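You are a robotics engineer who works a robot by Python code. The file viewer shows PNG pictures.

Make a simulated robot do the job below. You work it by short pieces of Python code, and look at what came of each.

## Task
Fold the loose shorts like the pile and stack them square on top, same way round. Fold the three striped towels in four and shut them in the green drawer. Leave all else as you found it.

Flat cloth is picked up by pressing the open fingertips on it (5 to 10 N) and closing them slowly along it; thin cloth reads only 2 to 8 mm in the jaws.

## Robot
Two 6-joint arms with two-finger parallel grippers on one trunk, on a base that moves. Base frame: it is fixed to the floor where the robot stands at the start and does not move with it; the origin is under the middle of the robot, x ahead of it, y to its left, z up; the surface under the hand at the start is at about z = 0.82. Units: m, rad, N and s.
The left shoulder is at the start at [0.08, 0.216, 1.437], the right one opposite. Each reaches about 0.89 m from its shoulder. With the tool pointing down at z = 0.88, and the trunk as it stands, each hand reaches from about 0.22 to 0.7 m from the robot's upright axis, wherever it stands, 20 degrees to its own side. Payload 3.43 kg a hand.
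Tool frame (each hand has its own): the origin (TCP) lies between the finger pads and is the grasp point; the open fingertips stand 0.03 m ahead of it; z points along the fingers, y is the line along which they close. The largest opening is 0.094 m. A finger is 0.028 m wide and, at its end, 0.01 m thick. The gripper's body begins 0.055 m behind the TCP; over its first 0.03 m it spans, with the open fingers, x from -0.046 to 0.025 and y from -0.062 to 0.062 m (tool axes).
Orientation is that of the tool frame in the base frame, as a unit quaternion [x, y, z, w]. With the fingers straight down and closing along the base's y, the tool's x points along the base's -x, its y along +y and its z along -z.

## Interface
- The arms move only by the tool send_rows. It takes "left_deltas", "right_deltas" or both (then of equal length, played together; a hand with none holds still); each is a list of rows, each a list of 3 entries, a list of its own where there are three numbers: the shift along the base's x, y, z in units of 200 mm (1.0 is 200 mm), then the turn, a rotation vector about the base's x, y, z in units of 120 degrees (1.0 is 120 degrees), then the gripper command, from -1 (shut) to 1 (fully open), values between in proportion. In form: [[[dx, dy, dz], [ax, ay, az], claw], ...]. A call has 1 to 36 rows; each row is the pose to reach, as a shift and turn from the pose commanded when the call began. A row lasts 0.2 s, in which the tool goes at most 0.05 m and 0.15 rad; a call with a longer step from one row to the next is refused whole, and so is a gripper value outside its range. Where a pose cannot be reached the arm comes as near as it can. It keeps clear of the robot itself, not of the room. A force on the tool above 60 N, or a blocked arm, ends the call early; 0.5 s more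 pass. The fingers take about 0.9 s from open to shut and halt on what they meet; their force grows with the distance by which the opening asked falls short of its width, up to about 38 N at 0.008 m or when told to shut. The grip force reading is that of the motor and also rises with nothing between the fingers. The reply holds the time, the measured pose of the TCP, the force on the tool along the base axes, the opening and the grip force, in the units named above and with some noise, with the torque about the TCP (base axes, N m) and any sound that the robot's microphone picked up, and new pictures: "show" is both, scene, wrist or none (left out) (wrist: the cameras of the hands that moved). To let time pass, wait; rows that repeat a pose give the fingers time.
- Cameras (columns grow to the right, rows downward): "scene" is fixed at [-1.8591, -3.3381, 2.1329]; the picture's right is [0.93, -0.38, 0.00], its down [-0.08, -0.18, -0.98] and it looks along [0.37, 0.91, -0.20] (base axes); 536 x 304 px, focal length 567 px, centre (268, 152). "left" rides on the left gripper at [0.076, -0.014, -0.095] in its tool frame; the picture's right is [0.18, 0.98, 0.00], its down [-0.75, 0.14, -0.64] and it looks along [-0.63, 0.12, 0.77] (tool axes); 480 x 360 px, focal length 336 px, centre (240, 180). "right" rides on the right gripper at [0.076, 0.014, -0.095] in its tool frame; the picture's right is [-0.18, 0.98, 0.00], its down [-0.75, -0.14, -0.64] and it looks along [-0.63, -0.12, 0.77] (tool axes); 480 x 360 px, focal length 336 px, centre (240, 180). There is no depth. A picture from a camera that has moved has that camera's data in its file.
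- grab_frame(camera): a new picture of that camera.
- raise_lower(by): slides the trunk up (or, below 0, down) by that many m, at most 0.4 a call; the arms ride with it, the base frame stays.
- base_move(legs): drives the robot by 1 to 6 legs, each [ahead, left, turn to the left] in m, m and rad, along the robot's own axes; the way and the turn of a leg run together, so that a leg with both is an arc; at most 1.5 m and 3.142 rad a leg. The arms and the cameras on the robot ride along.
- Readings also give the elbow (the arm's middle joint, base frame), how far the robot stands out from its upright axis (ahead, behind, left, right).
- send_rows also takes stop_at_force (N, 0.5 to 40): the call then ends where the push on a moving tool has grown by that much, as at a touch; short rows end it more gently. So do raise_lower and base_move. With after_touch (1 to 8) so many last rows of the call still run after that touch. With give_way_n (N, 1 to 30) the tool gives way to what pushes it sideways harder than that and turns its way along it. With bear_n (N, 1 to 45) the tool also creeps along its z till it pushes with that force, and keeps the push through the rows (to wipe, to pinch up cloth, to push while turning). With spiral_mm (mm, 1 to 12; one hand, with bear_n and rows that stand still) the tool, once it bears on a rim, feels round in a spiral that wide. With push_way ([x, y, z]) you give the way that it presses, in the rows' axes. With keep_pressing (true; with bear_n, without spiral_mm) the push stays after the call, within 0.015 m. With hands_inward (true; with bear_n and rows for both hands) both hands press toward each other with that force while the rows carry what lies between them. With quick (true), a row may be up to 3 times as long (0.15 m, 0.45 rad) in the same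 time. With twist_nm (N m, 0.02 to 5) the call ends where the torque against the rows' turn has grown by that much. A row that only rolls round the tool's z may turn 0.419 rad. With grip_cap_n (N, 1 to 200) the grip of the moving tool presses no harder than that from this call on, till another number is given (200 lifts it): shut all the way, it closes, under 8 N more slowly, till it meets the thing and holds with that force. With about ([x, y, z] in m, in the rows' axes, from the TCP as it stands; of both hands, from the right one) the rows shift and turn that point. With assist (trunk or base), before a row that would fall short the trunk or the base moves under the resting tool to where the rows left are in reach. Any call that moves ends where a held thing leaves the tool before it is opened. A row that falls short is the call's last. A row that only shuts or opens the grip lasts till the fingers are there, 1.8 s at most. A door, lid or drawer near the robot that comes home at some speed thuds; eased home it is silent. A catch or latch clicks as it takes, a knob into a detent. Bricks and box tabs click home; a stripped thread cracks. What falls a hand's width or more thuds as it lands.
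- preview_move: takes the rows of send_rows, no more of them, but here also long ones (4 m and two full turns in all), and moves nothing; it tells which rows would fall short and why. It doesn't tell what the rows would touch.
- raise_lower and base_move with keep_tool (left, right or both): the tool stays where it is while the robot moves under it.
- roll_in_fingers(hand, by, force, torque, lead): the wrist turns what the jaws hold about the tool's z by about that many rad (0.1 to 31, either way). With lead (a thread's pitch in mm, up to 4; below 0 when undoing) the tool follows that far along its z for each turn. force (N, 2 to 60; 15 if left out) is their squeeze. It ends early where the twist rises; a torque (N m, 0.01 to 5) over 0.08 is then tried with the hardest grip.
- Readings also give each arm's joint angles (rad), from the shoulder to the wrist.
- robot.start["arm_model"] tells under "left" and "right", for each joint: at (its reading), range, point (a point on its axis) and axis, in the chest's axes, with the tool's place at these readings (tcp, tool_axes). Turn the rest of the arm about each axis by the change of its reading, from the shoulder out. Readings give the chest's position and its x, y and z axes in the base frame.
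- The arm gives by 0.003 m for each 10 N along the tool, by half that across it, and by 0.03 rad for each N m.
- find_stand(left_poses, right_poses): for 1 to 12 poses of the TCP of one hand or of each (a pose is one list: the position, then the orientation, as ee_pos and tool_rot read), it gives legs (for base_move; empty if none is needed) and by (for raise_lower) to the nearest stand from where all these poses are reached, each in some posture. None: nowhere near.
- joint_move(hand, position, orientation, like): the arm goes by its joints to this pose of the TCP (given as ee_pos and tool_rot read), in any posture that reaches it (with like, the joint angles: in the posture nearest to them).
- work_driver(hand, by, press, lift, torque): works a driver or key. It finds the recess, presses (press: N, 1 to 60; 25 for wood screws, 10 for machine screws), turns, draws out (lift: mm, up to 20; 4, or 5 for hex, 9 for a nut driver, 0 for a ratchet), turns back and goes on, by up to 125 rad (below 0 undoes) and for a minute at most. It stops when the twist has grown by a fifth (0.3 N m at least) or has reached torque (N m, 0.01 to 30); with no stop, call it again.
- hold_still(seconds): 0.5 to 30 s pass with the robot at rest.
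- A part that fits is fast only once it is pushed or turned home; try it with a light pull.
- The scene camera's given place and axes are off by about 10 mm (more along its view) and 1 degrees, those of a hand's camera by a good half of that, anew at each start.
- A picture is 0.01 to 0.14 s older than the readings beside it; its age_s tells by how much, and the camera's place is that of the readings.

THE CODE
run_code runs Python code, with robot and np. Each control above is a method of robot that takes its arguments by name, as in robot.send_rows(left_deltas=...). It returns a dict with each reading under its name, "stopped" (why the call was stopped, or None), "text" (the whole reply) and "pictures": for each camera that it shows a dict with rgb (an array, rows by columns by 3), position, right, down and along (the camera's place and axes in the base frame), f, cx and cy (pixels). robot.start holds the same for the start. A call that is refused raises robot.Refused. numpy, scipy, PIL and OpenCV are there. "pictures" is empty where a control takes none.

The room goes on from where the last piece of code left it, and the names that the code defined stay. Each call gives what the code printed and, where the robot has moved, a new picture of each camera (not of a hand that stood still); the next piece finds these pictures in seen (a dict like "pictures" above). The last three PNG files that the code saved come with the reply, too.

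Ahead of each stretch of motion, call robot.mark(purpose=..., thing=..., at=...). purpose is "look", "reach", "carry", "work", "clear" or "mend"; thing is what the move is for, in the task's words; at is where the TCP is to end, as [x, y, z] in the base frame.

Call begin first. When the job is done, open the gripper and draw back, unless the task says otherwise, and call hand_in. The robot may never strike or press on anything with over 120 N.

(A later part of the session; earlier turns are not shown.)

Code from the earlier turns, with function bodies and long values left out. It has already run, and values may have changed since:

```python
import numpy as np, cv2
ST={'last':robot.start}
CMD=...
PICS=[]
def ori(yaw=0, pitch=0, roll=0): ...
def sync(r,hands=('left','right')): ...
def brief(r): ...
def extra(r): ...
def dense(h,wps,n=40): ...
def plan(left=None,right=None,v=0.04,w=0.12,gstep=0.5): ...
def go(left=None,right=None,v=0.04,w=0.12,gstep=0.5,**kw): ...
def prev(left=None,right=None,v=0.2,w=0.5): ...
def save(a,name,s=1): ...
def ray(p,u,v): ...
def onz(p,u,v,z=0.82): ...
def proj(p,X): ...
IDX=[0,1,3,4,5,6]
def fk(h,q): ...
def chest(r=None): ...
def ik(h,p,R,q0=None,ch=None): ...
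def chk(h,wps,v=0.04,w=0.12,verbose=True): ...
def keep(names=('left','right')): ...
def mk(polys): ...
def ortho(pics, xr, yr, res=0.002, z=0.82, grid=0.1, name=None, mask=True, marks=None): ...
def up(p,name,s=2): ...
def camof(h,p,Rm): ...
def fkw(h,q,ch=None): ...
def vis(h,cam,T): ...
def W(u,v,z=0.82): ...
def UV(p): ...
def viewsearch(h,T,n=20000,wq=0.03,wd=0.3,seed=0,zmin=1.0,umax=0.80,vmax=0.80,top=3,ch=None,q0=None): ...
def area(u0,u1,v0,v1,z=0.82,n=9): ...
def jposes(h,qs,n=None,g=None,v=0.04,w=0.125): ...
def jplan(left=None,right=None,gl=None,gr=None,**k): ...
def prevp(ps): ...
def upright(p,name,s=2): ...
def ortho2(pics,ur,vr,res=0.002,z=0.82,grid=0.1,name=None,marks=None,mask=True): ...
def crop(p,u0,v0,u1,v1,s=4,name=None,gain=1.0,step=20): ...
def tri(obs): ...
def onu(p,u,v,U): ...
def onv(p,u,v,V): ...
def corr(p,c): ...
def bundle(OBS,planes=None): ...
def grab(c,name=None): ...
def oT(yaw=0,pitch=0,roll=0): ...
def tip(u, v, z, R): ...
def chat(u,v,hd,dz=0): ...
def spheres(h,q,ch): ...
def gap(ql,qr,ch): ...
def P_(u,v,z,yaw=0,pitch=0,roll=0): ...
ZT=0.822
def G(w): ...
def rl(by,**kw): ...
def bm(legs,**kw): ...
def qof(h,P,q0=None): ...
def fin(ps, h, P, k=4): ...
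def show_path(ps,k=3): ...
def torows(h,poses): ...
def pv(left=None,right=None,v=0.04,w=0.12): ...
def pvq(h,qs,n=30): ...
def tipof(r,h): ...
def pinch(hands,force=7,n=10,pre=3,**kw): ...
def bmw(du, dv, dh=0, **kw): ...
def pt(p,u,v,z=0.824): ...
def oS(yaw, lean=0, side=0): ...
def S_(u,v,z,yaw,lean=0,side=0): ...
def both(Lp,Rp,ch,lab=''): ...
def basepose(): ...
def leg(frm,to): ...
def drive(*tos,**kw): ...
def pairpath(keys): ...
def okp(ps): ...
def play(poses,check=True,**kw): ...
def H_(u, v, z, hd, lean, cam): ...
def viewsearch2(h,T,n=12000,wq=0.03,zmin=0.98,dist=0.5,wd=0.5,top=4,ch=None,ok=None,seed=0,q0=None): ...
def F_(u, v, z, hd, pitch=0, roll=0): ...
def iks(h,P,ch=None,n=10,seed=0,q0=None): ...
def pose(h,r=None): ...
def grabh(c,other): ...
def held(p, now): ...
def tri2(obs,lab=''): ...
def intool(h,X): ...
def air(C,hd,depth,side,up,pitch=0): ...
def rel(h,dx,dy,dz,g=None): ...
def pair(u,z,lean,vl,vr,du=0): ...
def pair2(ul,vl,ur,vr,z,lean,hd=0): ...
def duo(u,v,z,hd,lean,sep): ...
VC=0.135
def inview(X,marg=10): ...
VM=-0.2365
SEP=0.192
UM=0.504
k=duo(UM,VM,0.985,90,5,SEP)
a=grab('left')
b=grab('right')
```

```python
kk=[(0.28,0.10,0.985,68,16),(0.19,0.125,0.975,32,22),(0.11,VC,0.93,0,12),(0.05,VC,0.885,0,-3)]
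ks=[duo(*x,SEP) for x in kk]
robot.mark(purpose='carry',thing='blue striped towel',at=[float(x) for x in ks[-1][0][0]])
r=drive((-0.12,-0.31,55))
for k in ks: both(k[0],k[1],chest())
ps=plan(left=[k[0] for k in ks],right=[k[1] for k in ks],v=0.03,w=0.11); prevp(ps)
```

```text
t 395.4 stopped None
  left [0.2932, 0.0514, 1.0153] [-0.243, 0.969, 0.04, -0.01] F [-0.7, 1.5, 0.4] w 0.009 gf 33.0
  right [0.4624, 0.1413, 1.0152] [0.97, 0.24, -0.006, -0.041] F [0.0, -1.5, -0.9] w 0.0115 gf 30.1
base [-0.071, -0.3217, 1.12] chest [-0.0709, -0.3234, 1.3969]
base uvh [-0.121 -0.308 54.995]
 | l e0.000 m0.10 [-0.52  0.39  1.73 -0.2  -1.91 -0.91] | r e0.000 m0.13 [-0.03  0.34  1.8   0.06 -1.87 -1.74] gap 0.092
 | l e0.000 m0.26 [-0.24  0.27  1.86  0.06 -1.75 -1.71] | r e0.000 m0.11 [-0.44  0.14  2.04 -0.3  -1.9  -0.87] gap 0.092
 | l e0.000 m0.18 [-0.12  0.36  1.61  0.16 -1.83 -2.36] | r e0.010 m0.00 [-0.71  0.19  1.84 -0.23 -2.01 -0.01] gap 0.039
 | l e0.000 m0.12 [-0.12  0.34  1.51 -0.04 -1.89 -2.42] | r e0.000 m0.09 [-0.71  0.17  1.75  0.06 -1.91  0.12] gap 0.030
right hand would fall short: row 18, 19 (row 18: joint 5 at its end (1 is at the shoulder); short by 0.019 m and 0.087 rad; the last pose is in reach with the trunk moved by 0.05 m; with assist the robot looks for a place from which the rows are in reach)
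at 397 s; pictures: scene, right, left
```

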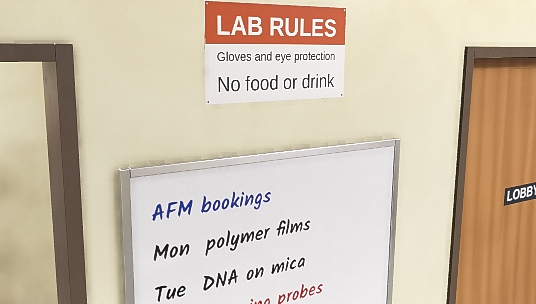

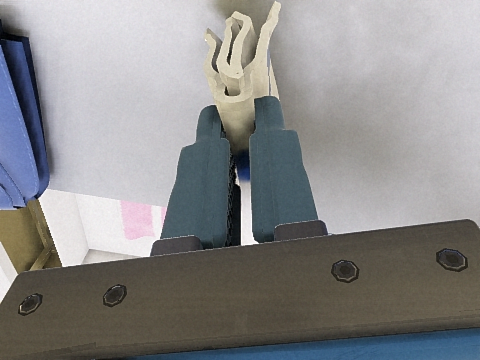

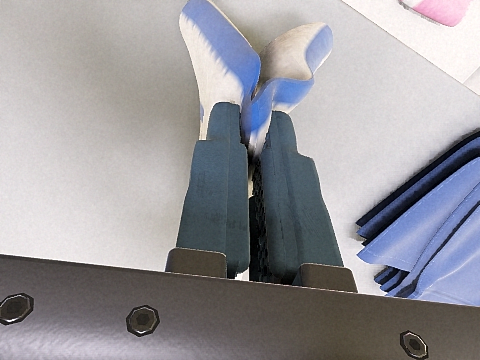

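```python
kk=[(0.28,0.10,0.985,68,16),(0.19,0.125,0.975,32,23),(0.11,VC,0.925,2,22),(0.045,VC,0.872,0,-6)]
ks=[duo(*x,SEP) for x in kk]
r=go(left=[k[0] for k in ks],right=[k[1] for k in ks],v=0.03,w=0.11)
a=grab('left'); b=grab('right')
save(np.hstack([a['rgb'],b['rgb']]),'now.png')
```

```text
t 404.0 stopped None
  left [0.012, 0.2345, 0.901] [0.65, 0.758, -0.037, -0.033] F [-0.5, -0.2, 1.1] w 0.0086 gf 31.2
  right [0.0418, 0.0448, 0.9018] [0.761, -0.647, -0.033, 0.037] F [1.3, 0.0, 0.5] w 0.0086 gf 18.8
  > left joints allow a turn about the tool's z of: [0.524, -5.411]
  > right joints allow a turn about the tool's z of: [2.793, -2.967]
at 406 s; pictures: scene, right, left, now.png
```

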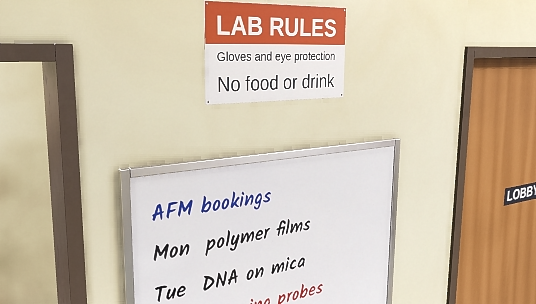

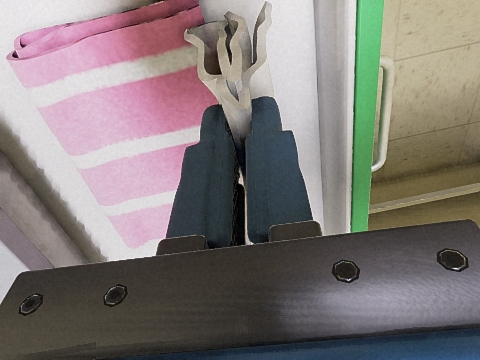

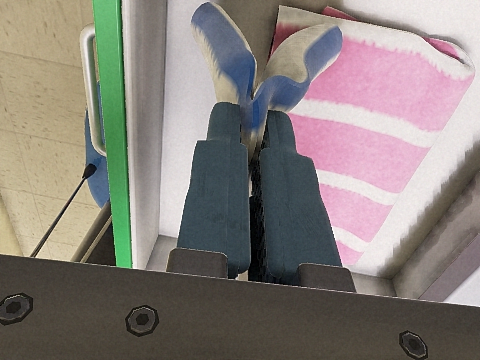

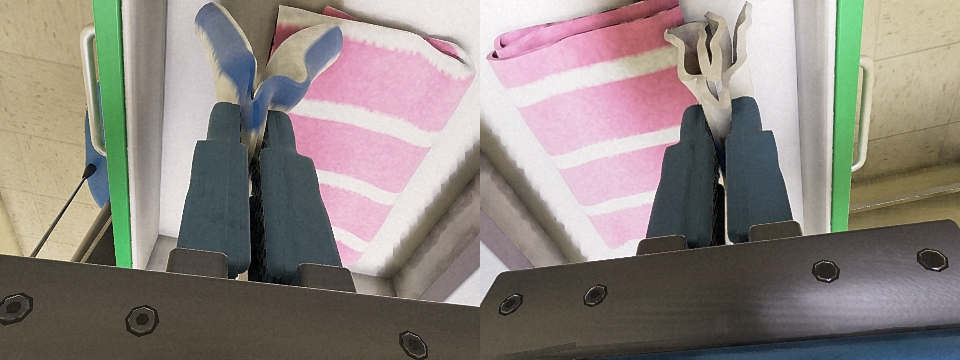

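```python
for z in(0.75,0.77):
    print('fwd',pt(a,338,30,z),'back',pt(a,205,5,z))
ortho2([a,b],(-0.1,0.32),(-0.1,0.4),0.001,0.725,0.05,'o.png')
crop(a,160,0,400,160,4,'c.png'); crop(b,0,0,300,160,4,'c2.png')
```

```text
fwd [0.095 0.249] back [0.006 0.246]
fwd [0.091 0.254] back [0.009 0.251]
at 406 s; pictures: o.png, c.png, c2.png
```

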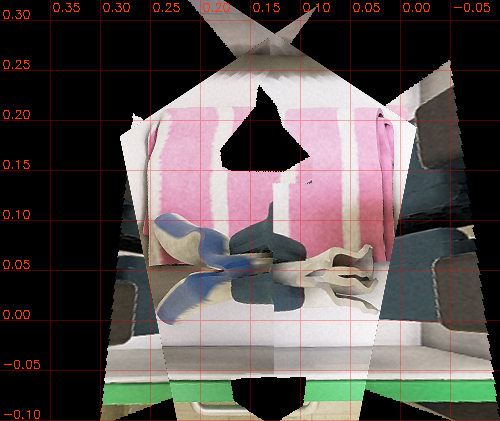

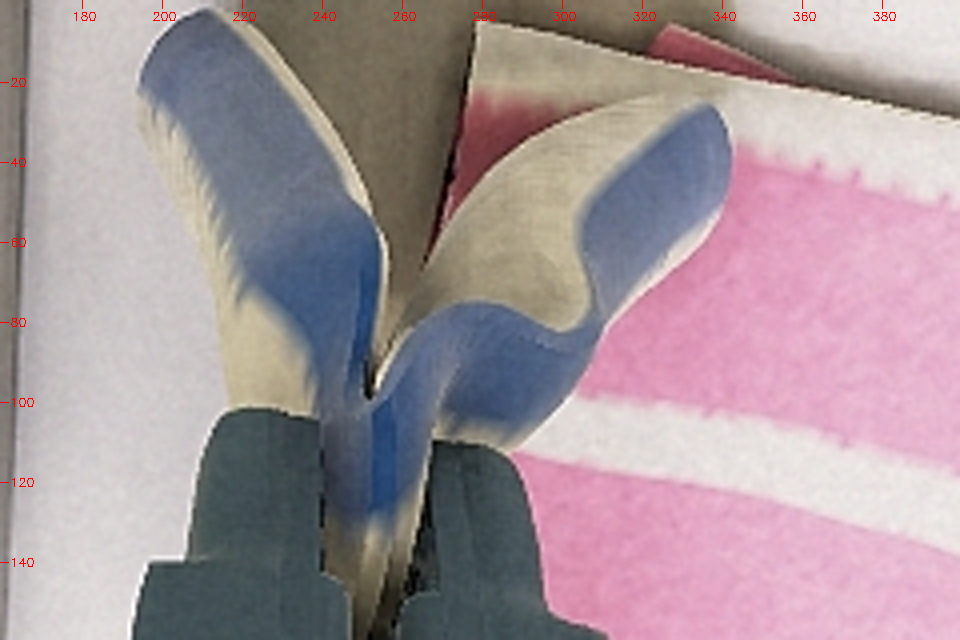

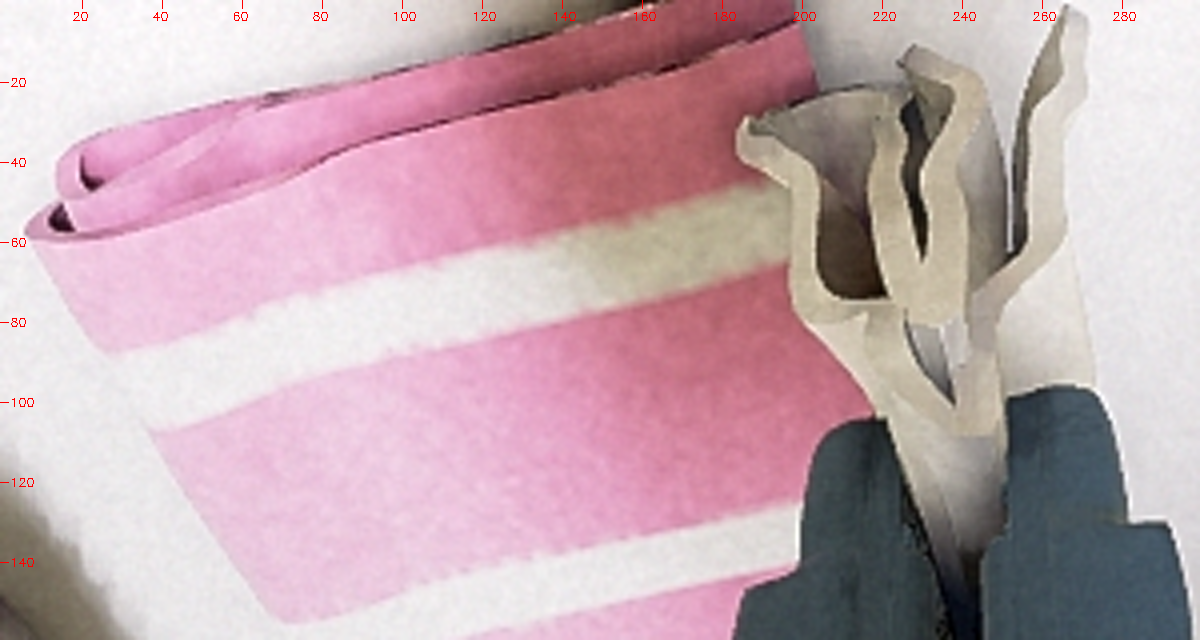

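```python
kk=[(0.04,VC,0.862,0,-22),(0.055,VC,0.846,0,-23),(0.10,VC,0.832,0,-22)]
ks=[duo(*x,SEP-0.002) for x in kk]
for k in ks: both(k[0],k[1],chest())
r=go(left=[k[0] for k in ks],right=[k[1] for k in ks],v=0.012,w=0.08)
a=grab('left'); b=grab('right')
save(np.hstack([a['rgb'],b['rgb']]),'now.png')
```

```text
| l e0.000 m0.08 [-0.21  0.47  1.19 -0.28 -1.93 -2.38] | r e0.000 m0.20 [-0.55  0.15  1.65  0.39 -1.81  0.03] gap 0.035
 | l e0.000 m0.14 [-0.24  0.52  1.04 -0.27 -1.86 -2.33] | r e0.000 m0.24 [-0.5   0.15  1.59  0.41 -1.77 -0.03] gap 0.040
 | l e0.000 m0.29 [-0.29  0.67  0.75 -0.24 -1.72 -2.24] | r e0.000 m0.24 [-0.4   0.17  1.53  0.38 -1.77 -0.14] gap 0.052
t 408.6 stopped None
  left [0.0748, 0.244, 0.859] [0.638, 0.746, -0.146, -0.125] F [-0.7, -0.2, -0.1] w 0.0084 gf 31.1
  right [0.1045, 0.0554, 0.8597] [0.747, -0.637, -0.125, 0.145] F [0.2, -0.3, -0.7] w 0.0086 gf 19.3
  > left joints allow a turn about the tool's z of: [0.698, -5.236]
  > right joints allow a turn about the tool's z of: [3.142, -2.793]
at 409 s; pictures: scene, right, left, now.png
```

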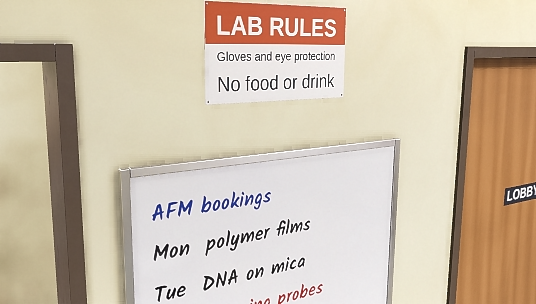

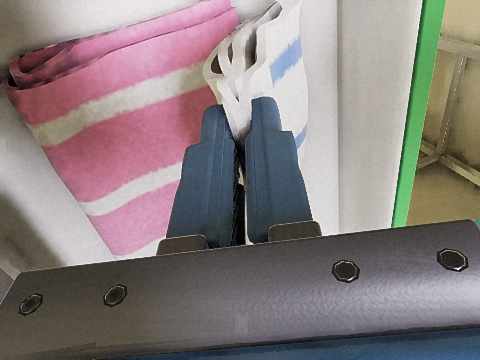

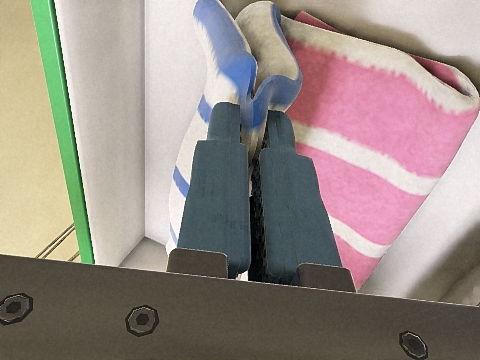

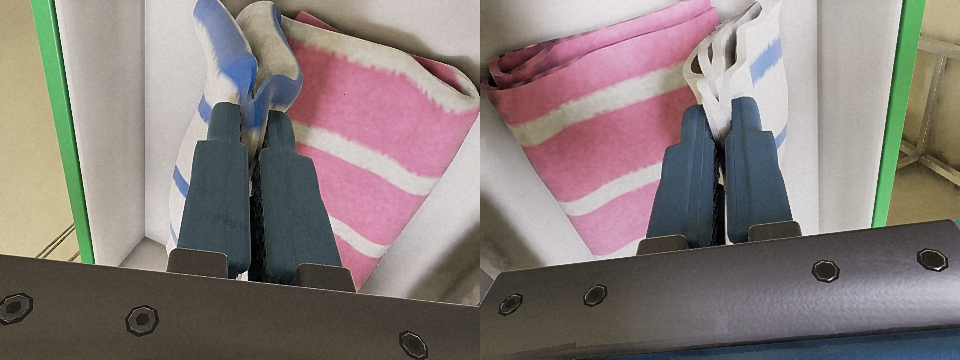

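```python
kk=[(0.128,VC,0.812,0,-14),(0.152,VC,0.785,0,-4),(0.174,VC,0.757,0,14)]
ks=[duo(*x,SEP-0.002) for x in kk]
r=go(left=[k[0] for k in ks],right=[k[1] for k in ks],v=0.013,w=0.08)
a=grab('left'); b=grab('right')
save(np.hstack([a['rgb'],b['rgb']]),'now.png')
```

```text
t 411.7 stopped None
  left [0.1294, 0.2524, 0.7859] [0.644, 0.755, 0.093, 0.079] F [0.0, -2.1, 2.7] w 0.0084 gf 30.2
  right [0.1591, 0.0643, 0.7863] [0.756, -0.644, 0.076, -0.092] F [0.4, -0.1, 2.1] w 0.0082 gf 17.1
  > left joints allow a turn about the tool's z of: [0.524, -5.411]
  > right joints allow a turn about the tool's z of: [2.967, -2.967]
at 412 s; pictures: scene, right, left, now.png
```

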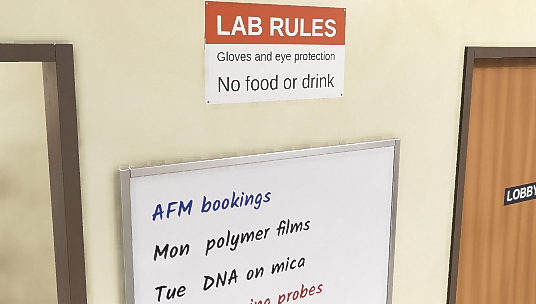

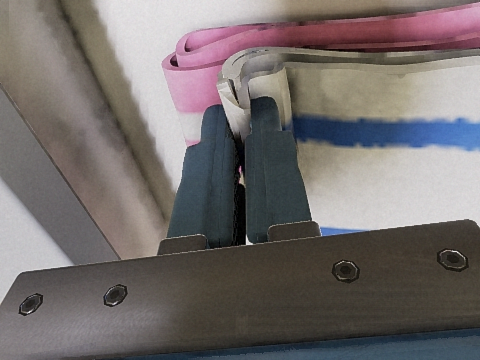

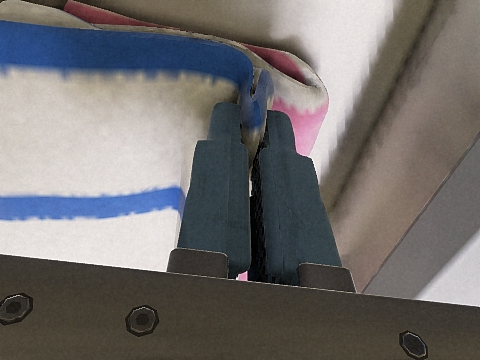

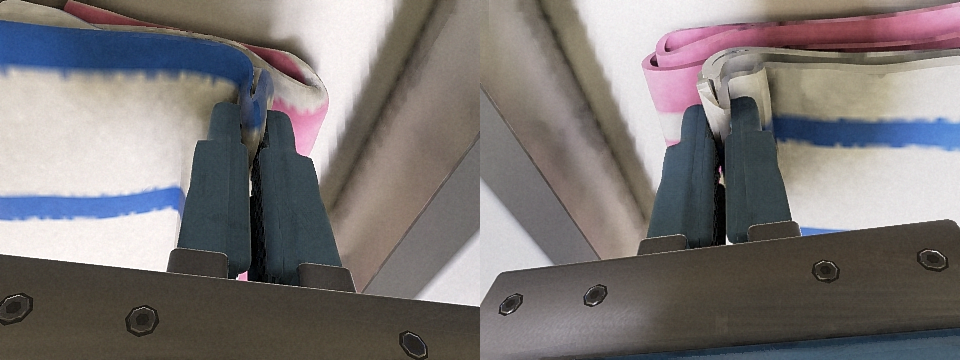

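```python
S2=SEP-0.002
k1=duo(0.188,VC,0.751,0,32,S2); k2=duo(0.188,VC,0.759,0,32,S2); k3=duo(0.165,VC,0.82,0,25,S2); k4=duo(0.14,VC,0.91,0,17,S2)
r=go(left=[k1[0]],right=[k1[1]],v=0.012,w=0.09,quiet=True)
robot.mark(purpose='clear',thing='blue striped towel',at=[float(x) for x in k4[0][0]])
g1=G(0.038)
r=go(left=[(*k2[0],g1),(*k2[0],g1),(*k3[0],g1),(*k4[0],g1)],right=[(*k2[1],g1),(*k2[1],g1),(*k3[1],g1),(*k4[1],g1)],v=0.025,w=0.09,gstep=0.2)
a=grab('left'); b=grab('right')
ortho2([a,b],(-0.1,0.32),(-0.1,0.4),0.001,0.735,0.05,'o.png')
```

```text
t 416.9 stopped None
  left [0.0942, 0.2471, 0.9374] [0.642, 0.752, 0.112, 0.095] F [0.4, 0.0, 1.4] w 0.038 gf 0.2
  right [0.1239, 0.0594, 0.9386] [0.753, -0.64, 0.095, -0.114] F [0.9, -1.8, -0.5] w 0.0378 gf 0.0
  > left joints allow a turn about the tool's z of: [0.524, -5.236]
  > right joints allow a turn about the tool's z of: [2.967, -2.967]
at 417 s; pictures: scene, right, left, o.png
```

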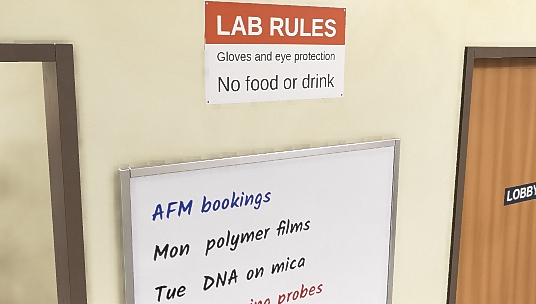

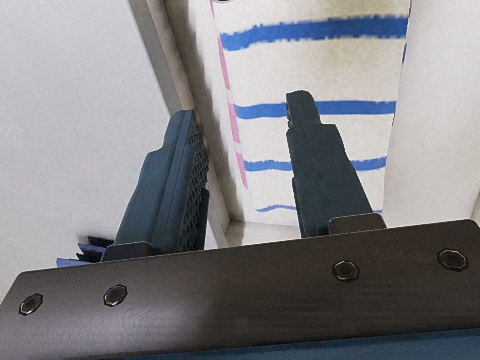

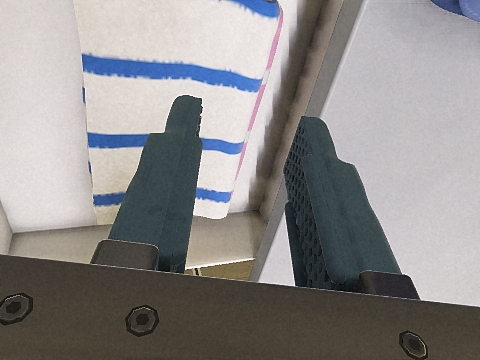

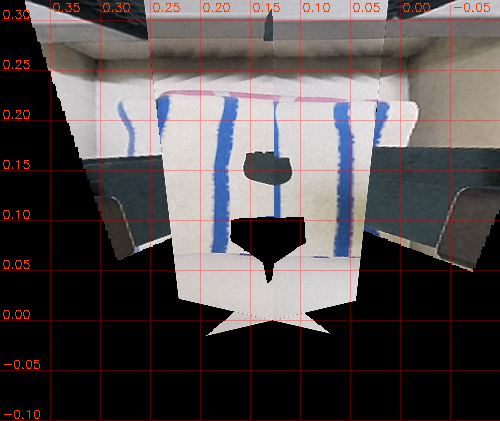

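```python
tri2([(a,262,86),(b,244,166)],'crease v.18'); tri2([(a,83,62),(b,386,162)],'free v.18'); tri2([(a,229,197),(b,221,42)],'crease v.055'); tri2([(a,93,199),(b,407,27)],'free v.055')
tri2([(a,243,148),(b,236,111)],'crease v.12')
save(np.hstack([PICS[55]['rgb'],PICS[58]['rgb']]),'b.png')
ortho2([55],(-0.8,-0.2),(0.4,0.95),0.0008,0.83,0.05,'o.png')
ortho2([58],(-0.8,-0.2),(0.4,0.95),0.0008,0.83,0.05,'o2.png')
```

```text
crease v.18 [0.2108 0.1823 0.763 ] [[-1.6, -0.3], [-1.3, 0.3]]
free v.18 [0.0679 0.1851 0.742 ] [[-1.6, -0.0], [-1.2, -0.1]]
crease v.055 [0.2049 0.049  0.7641] [[0.5, 0.1], [0.7, -0.2]]
free v.055 [0.0652 0.052  0.7561] [[0.4, -0.0], [0.6, -0.0]]
crease v.12 [0.207  0.1152 0.7621] [[-1.2, -0.2], [-1.2, 0.3]]
at 417 s; pictures: b.png, o.png, o2.png
```

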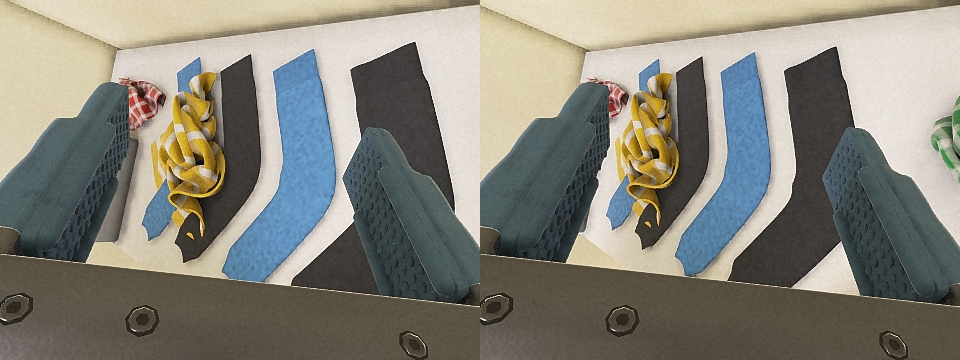

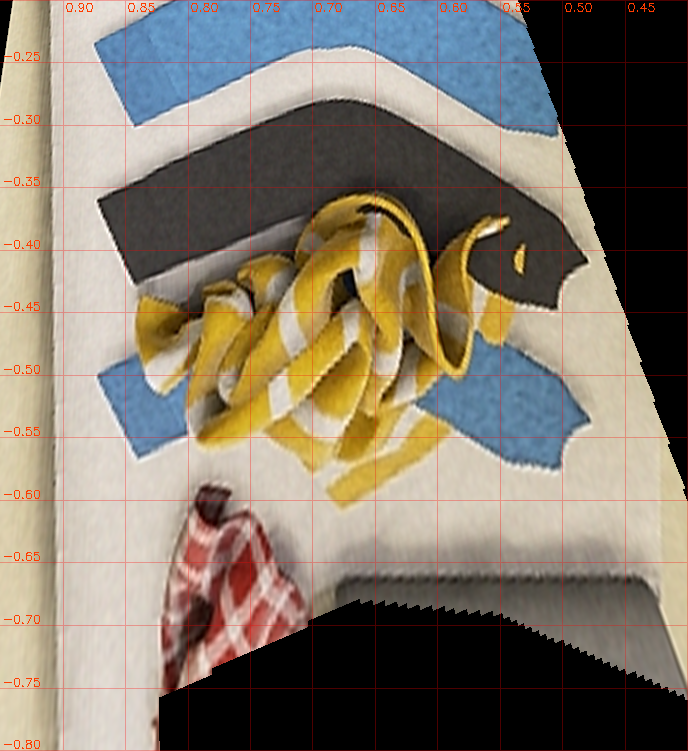

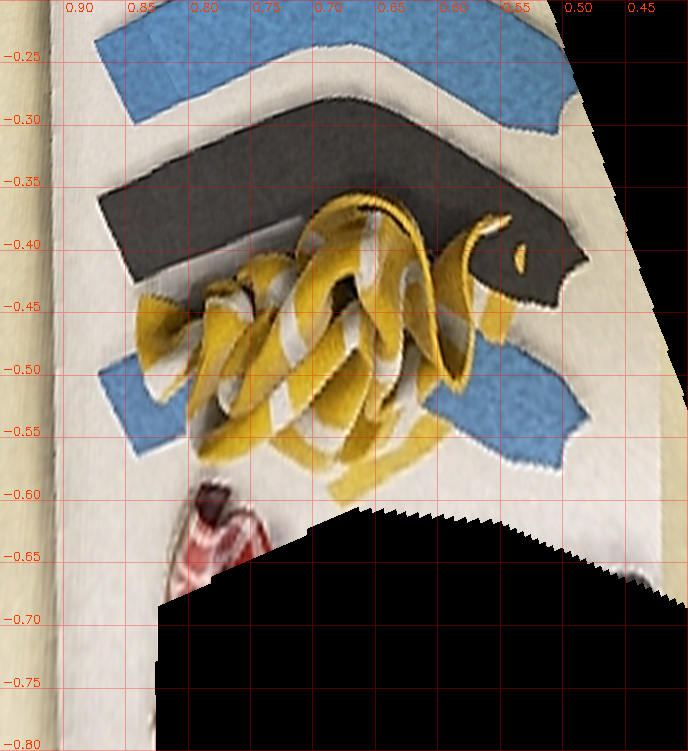

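```python
for X in [(-0.5,0.0,0),(-0.5,-0.4,0),(-0.7,-0.3,0),(-0.5,0.3,0),(-0.6,-0.6,0.8),(-0.6,-0.2,0.8),(-0.3,-0.65,0.5)]:
    print(X,[x[0] for x in inview(W(*X))])
```

```text
(-0.5, 0.0, 0) [14, 16, 93, 97, 99, 106, 146]
(-0.5, -0.4, 0) [102, 106, 113, 115, 117, 144, 146, 147, 149]
(-0.7, -0.3, 0) [11, 115, 117, 147, 149]
(-0.5, 0.3, 0) [13, 14, 16, 93, 97, 99, 100, 106, 114, 116, 118, 142, 146, 148, 150]
(-0.6, -0.6, 0.8) [11]
(-0.6, -0.2, 0.8) [13]
(-0.3, -0.65, 0.5) []
at 417 s; pictures: none, as the robot has not moved
```

```python
def up_(i):
    im=np.array(PICS[i]['rgb']).copy(); cv2.putText(im,str(i),(10,350),0,0.8,(255,255,0),2); return im
save(np.vstack([np.hstack([up_(i) for i in row]) for row in ([11,13,14],[16,93,97],[99,106,12])]),'b.png')
```

```text
at 417 s; pictures: b.png
```

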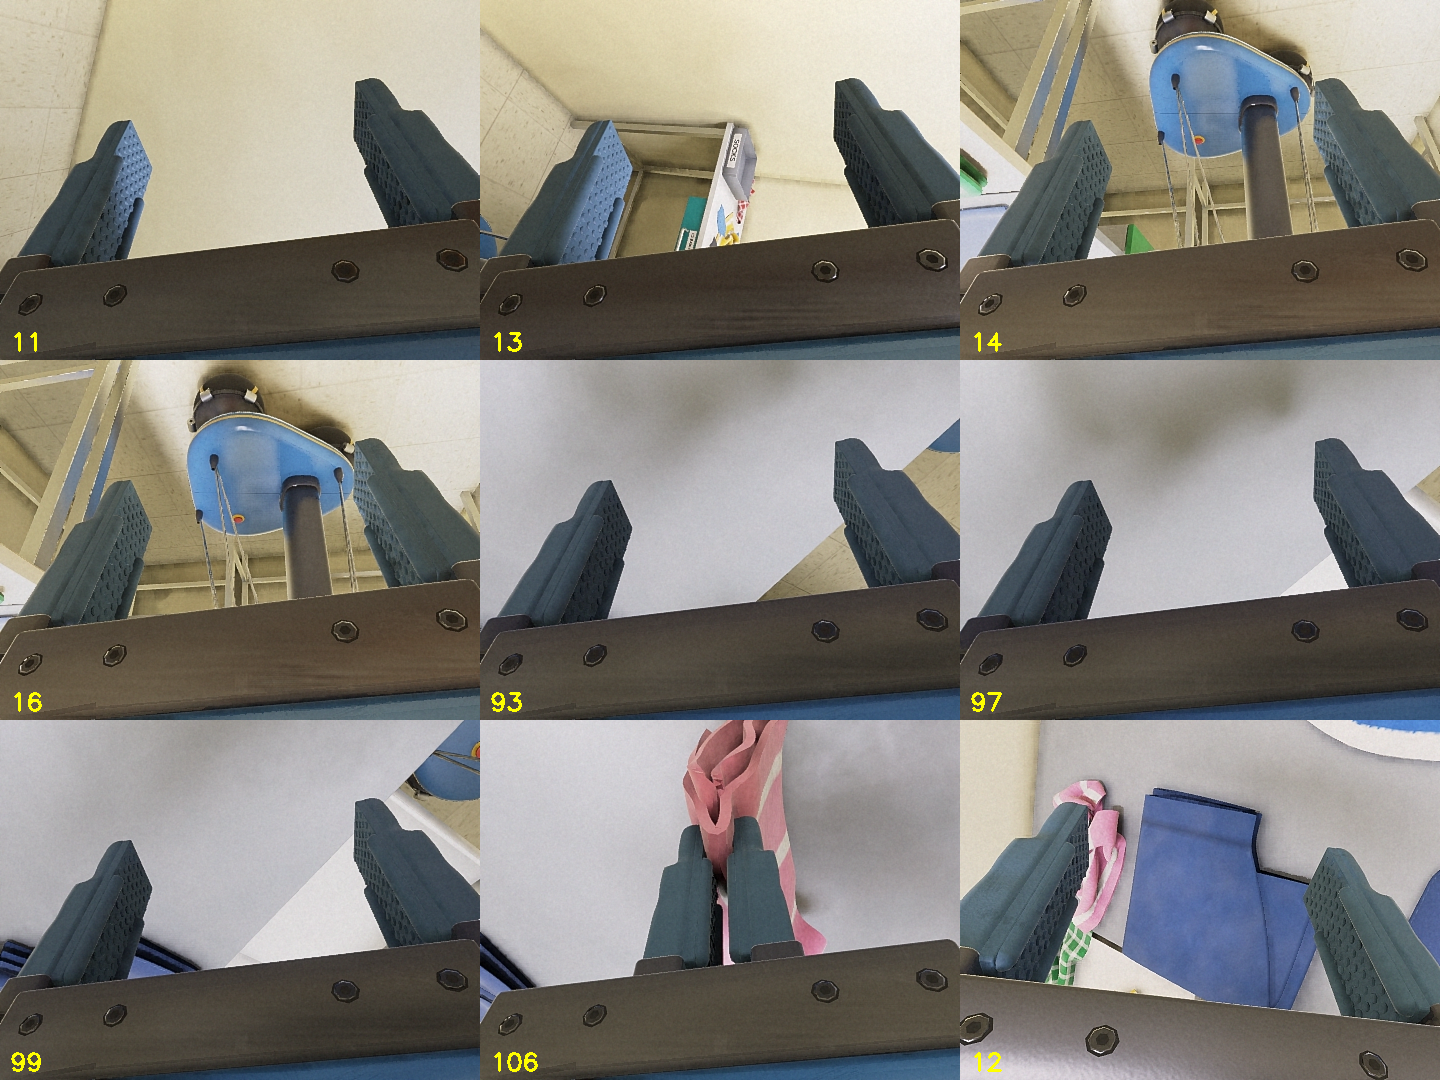

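```python
robot.mark(purpose='reach',thing='yellow striped towel',at=[float(x) for x in W(-0.58,0.65,1.04)])
r=rl(0.105)
r=drive((-0.36,-0.24,70),(-0.48,0.07,90))
print(tipof(r,'left'),tipof(r,'right'))
a=grab('left'); b=grab('right')
ortho2([a,b],(-0.8,-0.2),(0.4,0.95),0.0008,0.83,0.05,'o.png')
```

```text
t 418.8 stopped None
  left [0.0941, 0.2468, 1.0424] [0.642, 0.752, 0.111, 0.095] F [-0.8, 0.9, 0.9] w 0.038 gf 0.1
  right [0.1236, 0.0591, 1.0428] [0.753, -0.64, 0.095, -0.114] F [0.7, -2.2, -0.1] w 0.0378 gf 0.0
t 423.6 stopped None
  left [-0.6863, 0.5589, 1.0421] [0.385, 0.911, 0.136, 0.059] F [0.4, 0.0, 0.1] w 0.038 gf 0.1
  right [-0.5538, 0.4225, 1.043] [0.912, -0.382, 0.057, -0.137] F [1.3, -0.8, 0.2] w 0.0378 gf 0.1
base [-0.4908, -0.0038, 1.732] chest [-0.4912, -0.002, 1.5014]
base uvh [-4.8500e-01  7.5000e-02  9.0193e+01]
[-0.5825  0.665   1.0134] [-0.4732  0.5096  1.0143]
at 424 s; pictures: scene, right, left, o.png
```

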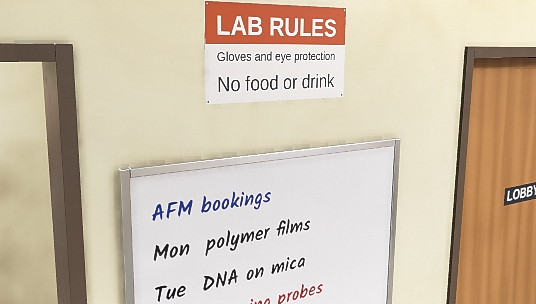

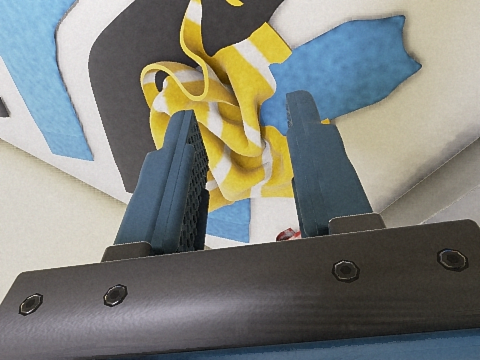

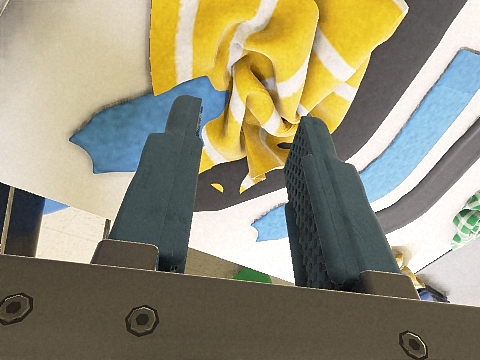

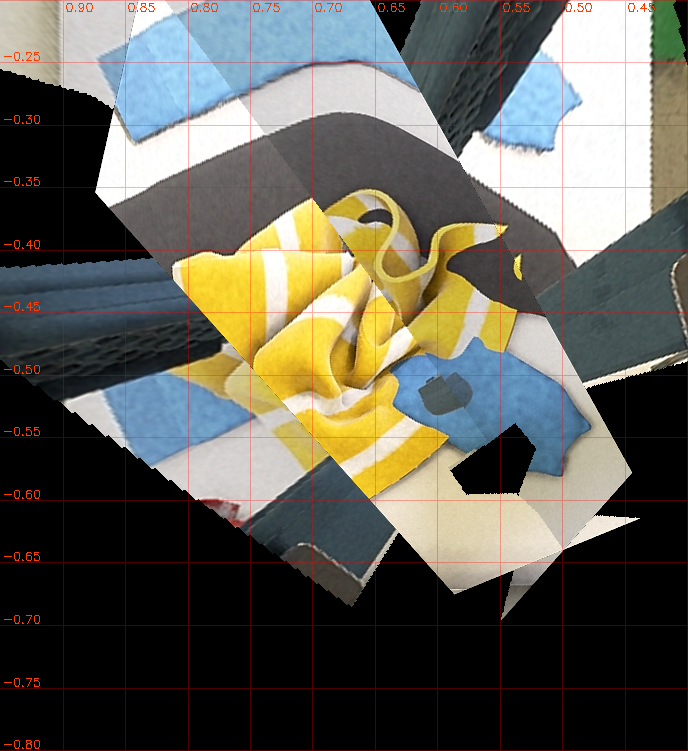

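```python
crop(b,120,0,320,210,5,'c.png'); crop(a,140,0,420,220,4,'c2.png'); ya,yb=a,b
```

```text
at 424 s; pictures: c.png, c2.png
```

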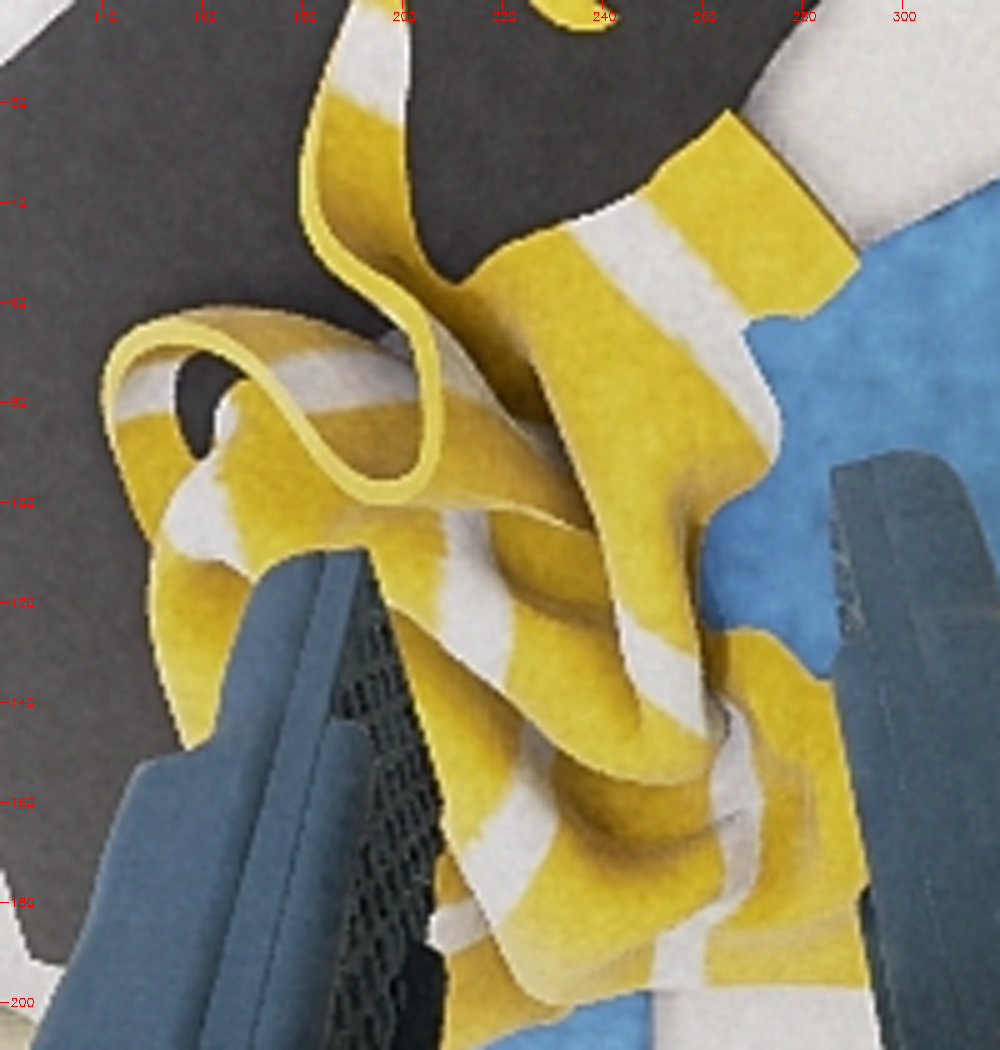

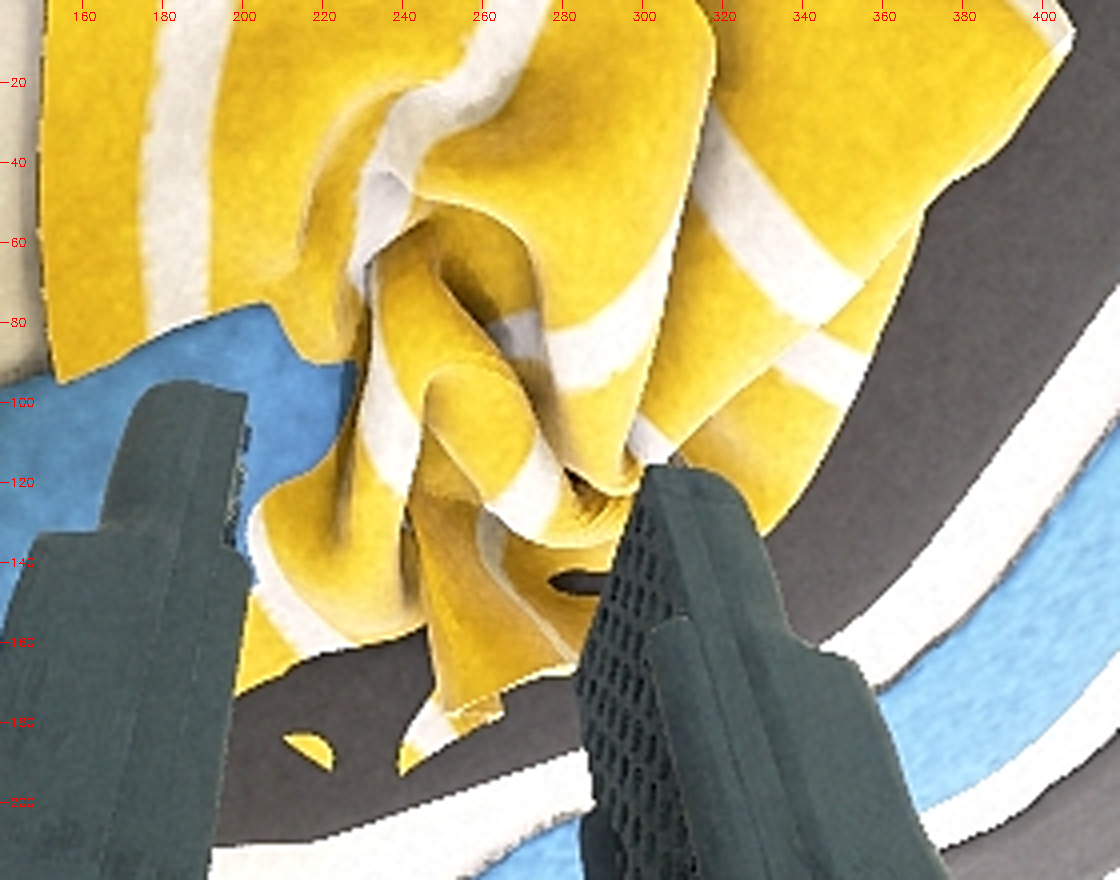

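```python
tri2([(ya,153,95),(PICS[55],152,178)],'(check across stands)') if False else None
tri2([(ya,240,192),(yb,190,-8)],'D?')
tri2([(ya,251,180),(yb,186,18)],'stripe top far')
tri2([(ya,222,162),(yb,233,44)],'stripe/black')
tri2([(ya,203,124),(yb,275,90)],'stripe/blue')
tri2([(ya,222,190),(yb,236,3)],'patch')
print(pt(ya,154,95,0.825),pt(ya,149,40,0.825),pt(ya,149,2,0.825))
L1=H_(-0.585,0.665,0.90,37,5,1); R1=H_(-0.39,0.53,0.97,90,20,-1)
both(L1,R1,chest()); both(H_(-0.585,0.665,ZT,37,0,1),None,chest())
```

```text
D? [-0.3795  0.5471  0.8303] [[1.8, 0.5], [2.7, -0.6]]
stripe top far [-0.3828  0.5698  0.8309] [[1.7, 0.4], [2.3, -0.6]]
stripe/black [-0.4323  0.5692  0.8274] [[2.6, 0.5], [3.2, -0.6]]
stripe/blue [-0.4869  0.5925  0.8238] [[-0.1, -0.0], [-0.1, 0.0]]
patch [-0.4154  0.5375  0.8352] [[-3.7, -0.6], [-5.2, 1.4]]
[-0.547  0.59 ] [-0.581  0.628] [-0.598  0.652]
 | l e0.000 m0.57 [-0.2   0.46  1.04  0.06 -1.44 -2.3 ] | r e0.000 m0.48 [-0.38 -0.09  1.95 -0.13 -1.53 -1.2 ] gap 0.145
 | l e0.002 m0.18 [-0.23  0.77  0.22 -0.   -0.98 -2.27]
at 424 s; pictures: none, as the robot has not moved
```

```python
L1=H_(-0.588,0.668,0.915,37,3,1)
for Rw in [F_(-0.33,0.50,1.20,150,0,0),F_(-0.33,0.52,1.22,165,0,0),F_(-0.30,0.50,1.22,135,0,0),F_(-0.33,0.52,1.22,165,-15,0)]:
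    s=iks('right',Rw); print([np.round(q[IDX],2) for q in s])
print(np.round(np.array(ST['last']['right_joint angles'])[IDX],2))
```

```text
[array([ 0.57, -0.23,  2.1 ,  1.58, -1.61, -1.27]), array([ 0.57, -0.23,  2.1 , -1.56,  1.61,  1.88])]
[array([ 0.51,  0.  ,  1.94,  1.66, -1.79, -1.19]), array([ 0.51,  0.  ,  1.94, -1.48,  1.79,  1.95])]
[array([ 0.65, -0.34,  2.26,  1.53, -1.44, -1.22]), array([ 0.65, -0.34,  2.26, -1.61,  1.44,  1.92])]
[array([ 0.48,  0.05,  2.08,  1.46, -1.89, -1.05]), array([ 0.48,  0.05,  2.08, -1.68,  1.89,  2.09])]
[-0.69  0.18  1.79 -0.32 -1.97 -0.05]
at 424 s; pictures: none, as the robot has not moved
```

```python
Rw=F_(-0.29,0.53,1.22,165,0,0)
qr=iks('right',Rw)[0]; ql=iks('left',L1)[0]
print(np.round(qr,2),np.round(ql,2))
ps=jplan(left=[ql],right=[qr],gl=G(0.042),gr=G(0.05)); fin(ps,'left',L1); fin(ps,'right',Rw); show_path(ps,2)
q0l=np.array(ST['last']['left_joint angles']);q0r=np.array(ST['last']['right_joint angles'])
print([round(gap(q0l+(ql-q0l)*t,q0r+(qr-q0r)*t,chest()),3) for t in np.linspace(0,1,8)])
robot.mark(purpose='reach',thing='yellow striped towel',at=[float(x) for x in L1[0]])
r=play(ps)
a=grab('left')
ortho2([a],(-0.7,-0.45),(0.55,0.8),0.0004,0.824,0.05,'o.png')
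```

```text
[ 0.59  0.08  0.    1.85  1.69 -1.87 -1.19] [-0.2   0.48  0.    1.06  0.03 -1.5  -2.3 ]
left 18 [[-0.58, 0.67, 1.01], [-0.58, 0.67, 1.0], [-0.58, 0.67, 0.99], [-0.58, 0.67, 0.98], [-0.58, 0.67, 0.96], [-0.58, 0.67, 0.95], [-0.59, 0.67, 0.94], [-0.59, 0.67, 0.93], [-0.59, 0.67, 0.92]]
right 18 [[-0.47, 0.51, 1.01], [-0.46, 0.51, 1.0], [-0.45, 0.52, 1.01], [-0.44, 0.52, 1.02], [-0.42, 0.53, 1.05], [-0.4, 0.54, 1.08], [-0.38, 0.54, 1.12], [-0.35, 0.54, 1.16], [-0.31, 0.54, 1.2]]
[np.float64(0.039), np.float64(0.087), np.float64(0.12), np.float64(0.148), np.float64(0.158), np.float64(0.189), np.float64(0.225), np.float64(0.284)]
t 427.8 stopped None
  left [-0.6858, 0.5648, 0.9458] [0.374, 0.927, 0.027, 0.009] F [0.1, 0.8, 1.5] w 0.0409 gf 0.1
  right [-0.3389, 0.4735, 1.2207] [0.706, -0.036, -0.706, -0.038] F [-0.9, -1.6, -0.1] w 0.0508 gf 0.1
  > left joints allow a turn about the tool's z of: [0.698, -5.236]
  > right joints allow a turn about the tool's z of: [4.189, -1.745]
at 428 s; pictures: scene, right, left, o.png
```

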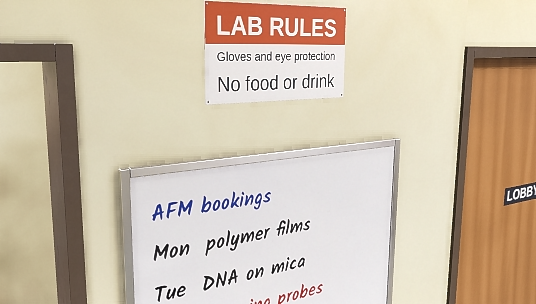

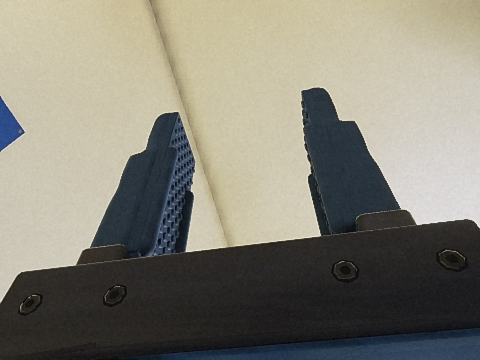

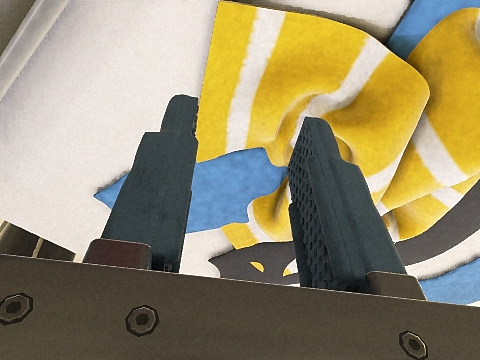

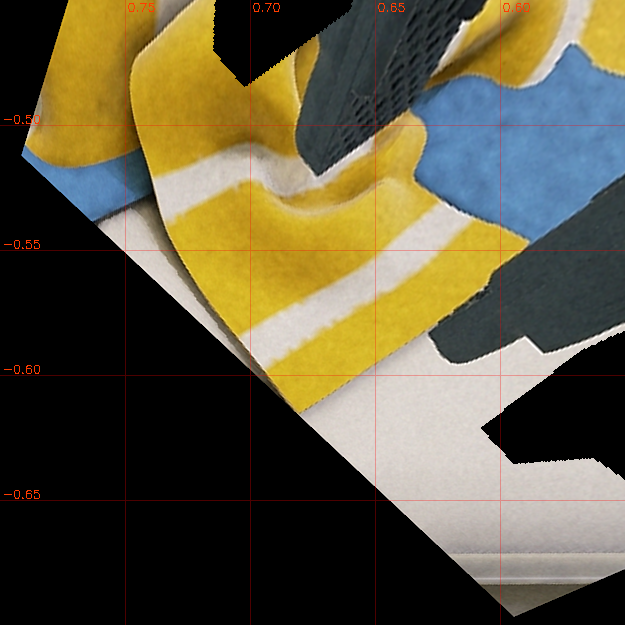

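```python
L2=H_(-0.585,0.6635,ZT+0.006,32,0,1)
robot.mark(purpose='reach',thing='yellow striped towel',at=[float(x) for x in L2[0]])
r=rl(-0.04)
r=go(left=[L2],v=0.02,quiet=True)
r=pinch(['left'],force=7,pre=4,n=7)
```

```text
t 428.9 stopped None
  left [-0.6856, 0.5649, 0.9059] [0.374, 0.927, 0.027, 0.009] F [-1.8, 1.0, 2.7] w 0.0409 gf 0.1
  right [-0.3382, 0.4733, 1.1811] [0.706, -0.036, -0.706, -0.038] F [0.7, -1.0, 1.1] w 0.0508 gf 0.0
t 437.6 stopped None
  left [-0.6819, 0.5636, 0.8534] [0.416, 0.909, -0.001, 0.0] F [-2.6, -2.2, 7.2] w 0.0067 gf 7.8
  right [-0.3379, 0.4726, 1.181] [0.706, -0.036, -0.706, -0.038] F [0.0, -0.6, -0.2] w 0.0508 gf 0.1
  > left joints allow a turn about the tool's z of: [0.524, -5.236]
left [-0.5847  0.6639  0.8234]
at 438 s; pictures: scene, right, left
```

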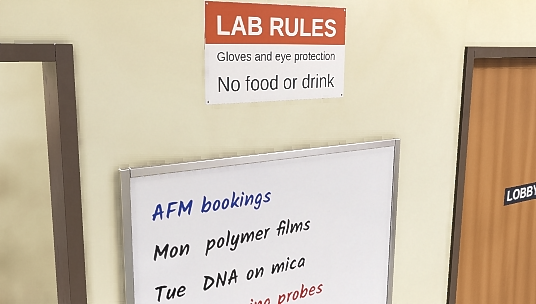

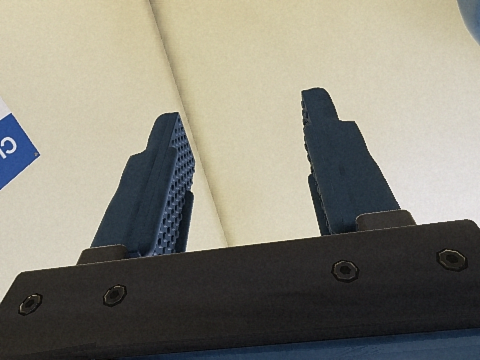

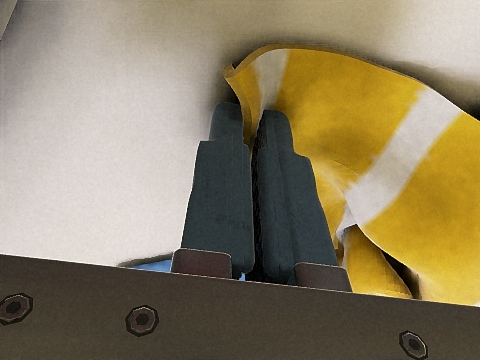

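```python
ks=[H_(-0.55,0.665,1.0,45,10,1),H_(-0.52,0.67,1.15,65,30,1),H_(-0.52,0.68,1.30,85,48,1),H_(-0.52,0.68,1.43,90,65,1)]
robot.mark(purpose='carry',thing='yellow striped towel',at=[float(x) for x in ks[-1][0]])
r=rl(0.045)
for k in ks: both(k,(CMD['right']['p'],CMD['right']['R']),chest())
r=go(left=ks,v=0.035,w=0.12)
a=grab('left'); b=grab('right')
save(np.hstack([a['rgb'],b['rgb']]),'now.png')
```

```text
t 438.8 stopped None
  left [-0.6823, 0.5629, 0.8952] [0.415, 0.91, -0.004, -0.001] F [-0.7, -0.7, -0.9] w 0.0063 gf 5.5
  right [-0.3386, 0.474, 1.2252] [0.707, -0.037, -0.706, -0.037] F [-0.1, -2.2, 1.2] w 0.0508 gf 0.1
 | l e0.000 m0.34 [-0.25  0.42  1.4   0.09 -1.67 -2.1 ] | r e0.000 m0.14 [ 0.59  0.08  1.85  1.69 -1.87 -1.19] gap 0.255
 | l e0.000 m0.27 [-0.31  0.36  1.9   0.07 -1.74 -1.67] | r e0.000 m0.14 [ 0.59  0.08  1.85  1.69 -1.87 -1.19] gap 0.219
 | l e0.000 m0.20 [-0.44  0.47  2.14 -0.26 -1.8  -1.39] | r e0.000 m0.14 [ 0.59  0.08  1.85  1.69 -1.87 -1.19] gap 0.223
 | l e0.000 m0.24 [-0.52  0.62  2.25 -0.48 -1.77 -1.44] | r e0.000 m0.14 [ 0.59  0.08  1.85  1.69 -1.87 -1.19] gap 0.242
t 442.8 stopped None
  left [-0.6159, 0.5623, 1.4432] [-0.068, 0.84, 0.537, -0.042] F [0.1, -0.6, 0.9] w 0.0061 gf 4.8
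  right [-0.338, 0.4732, 1.2252] [0.706, -0.037, -0.706, -0.037] F [0.3, -2.4, 1.3] w 0.0508 gf 0.1
  > left joints allow a turn about the tool's z of: [1.571, -4.363]
at 444 s; pictures: scene, right, left, now.png
```

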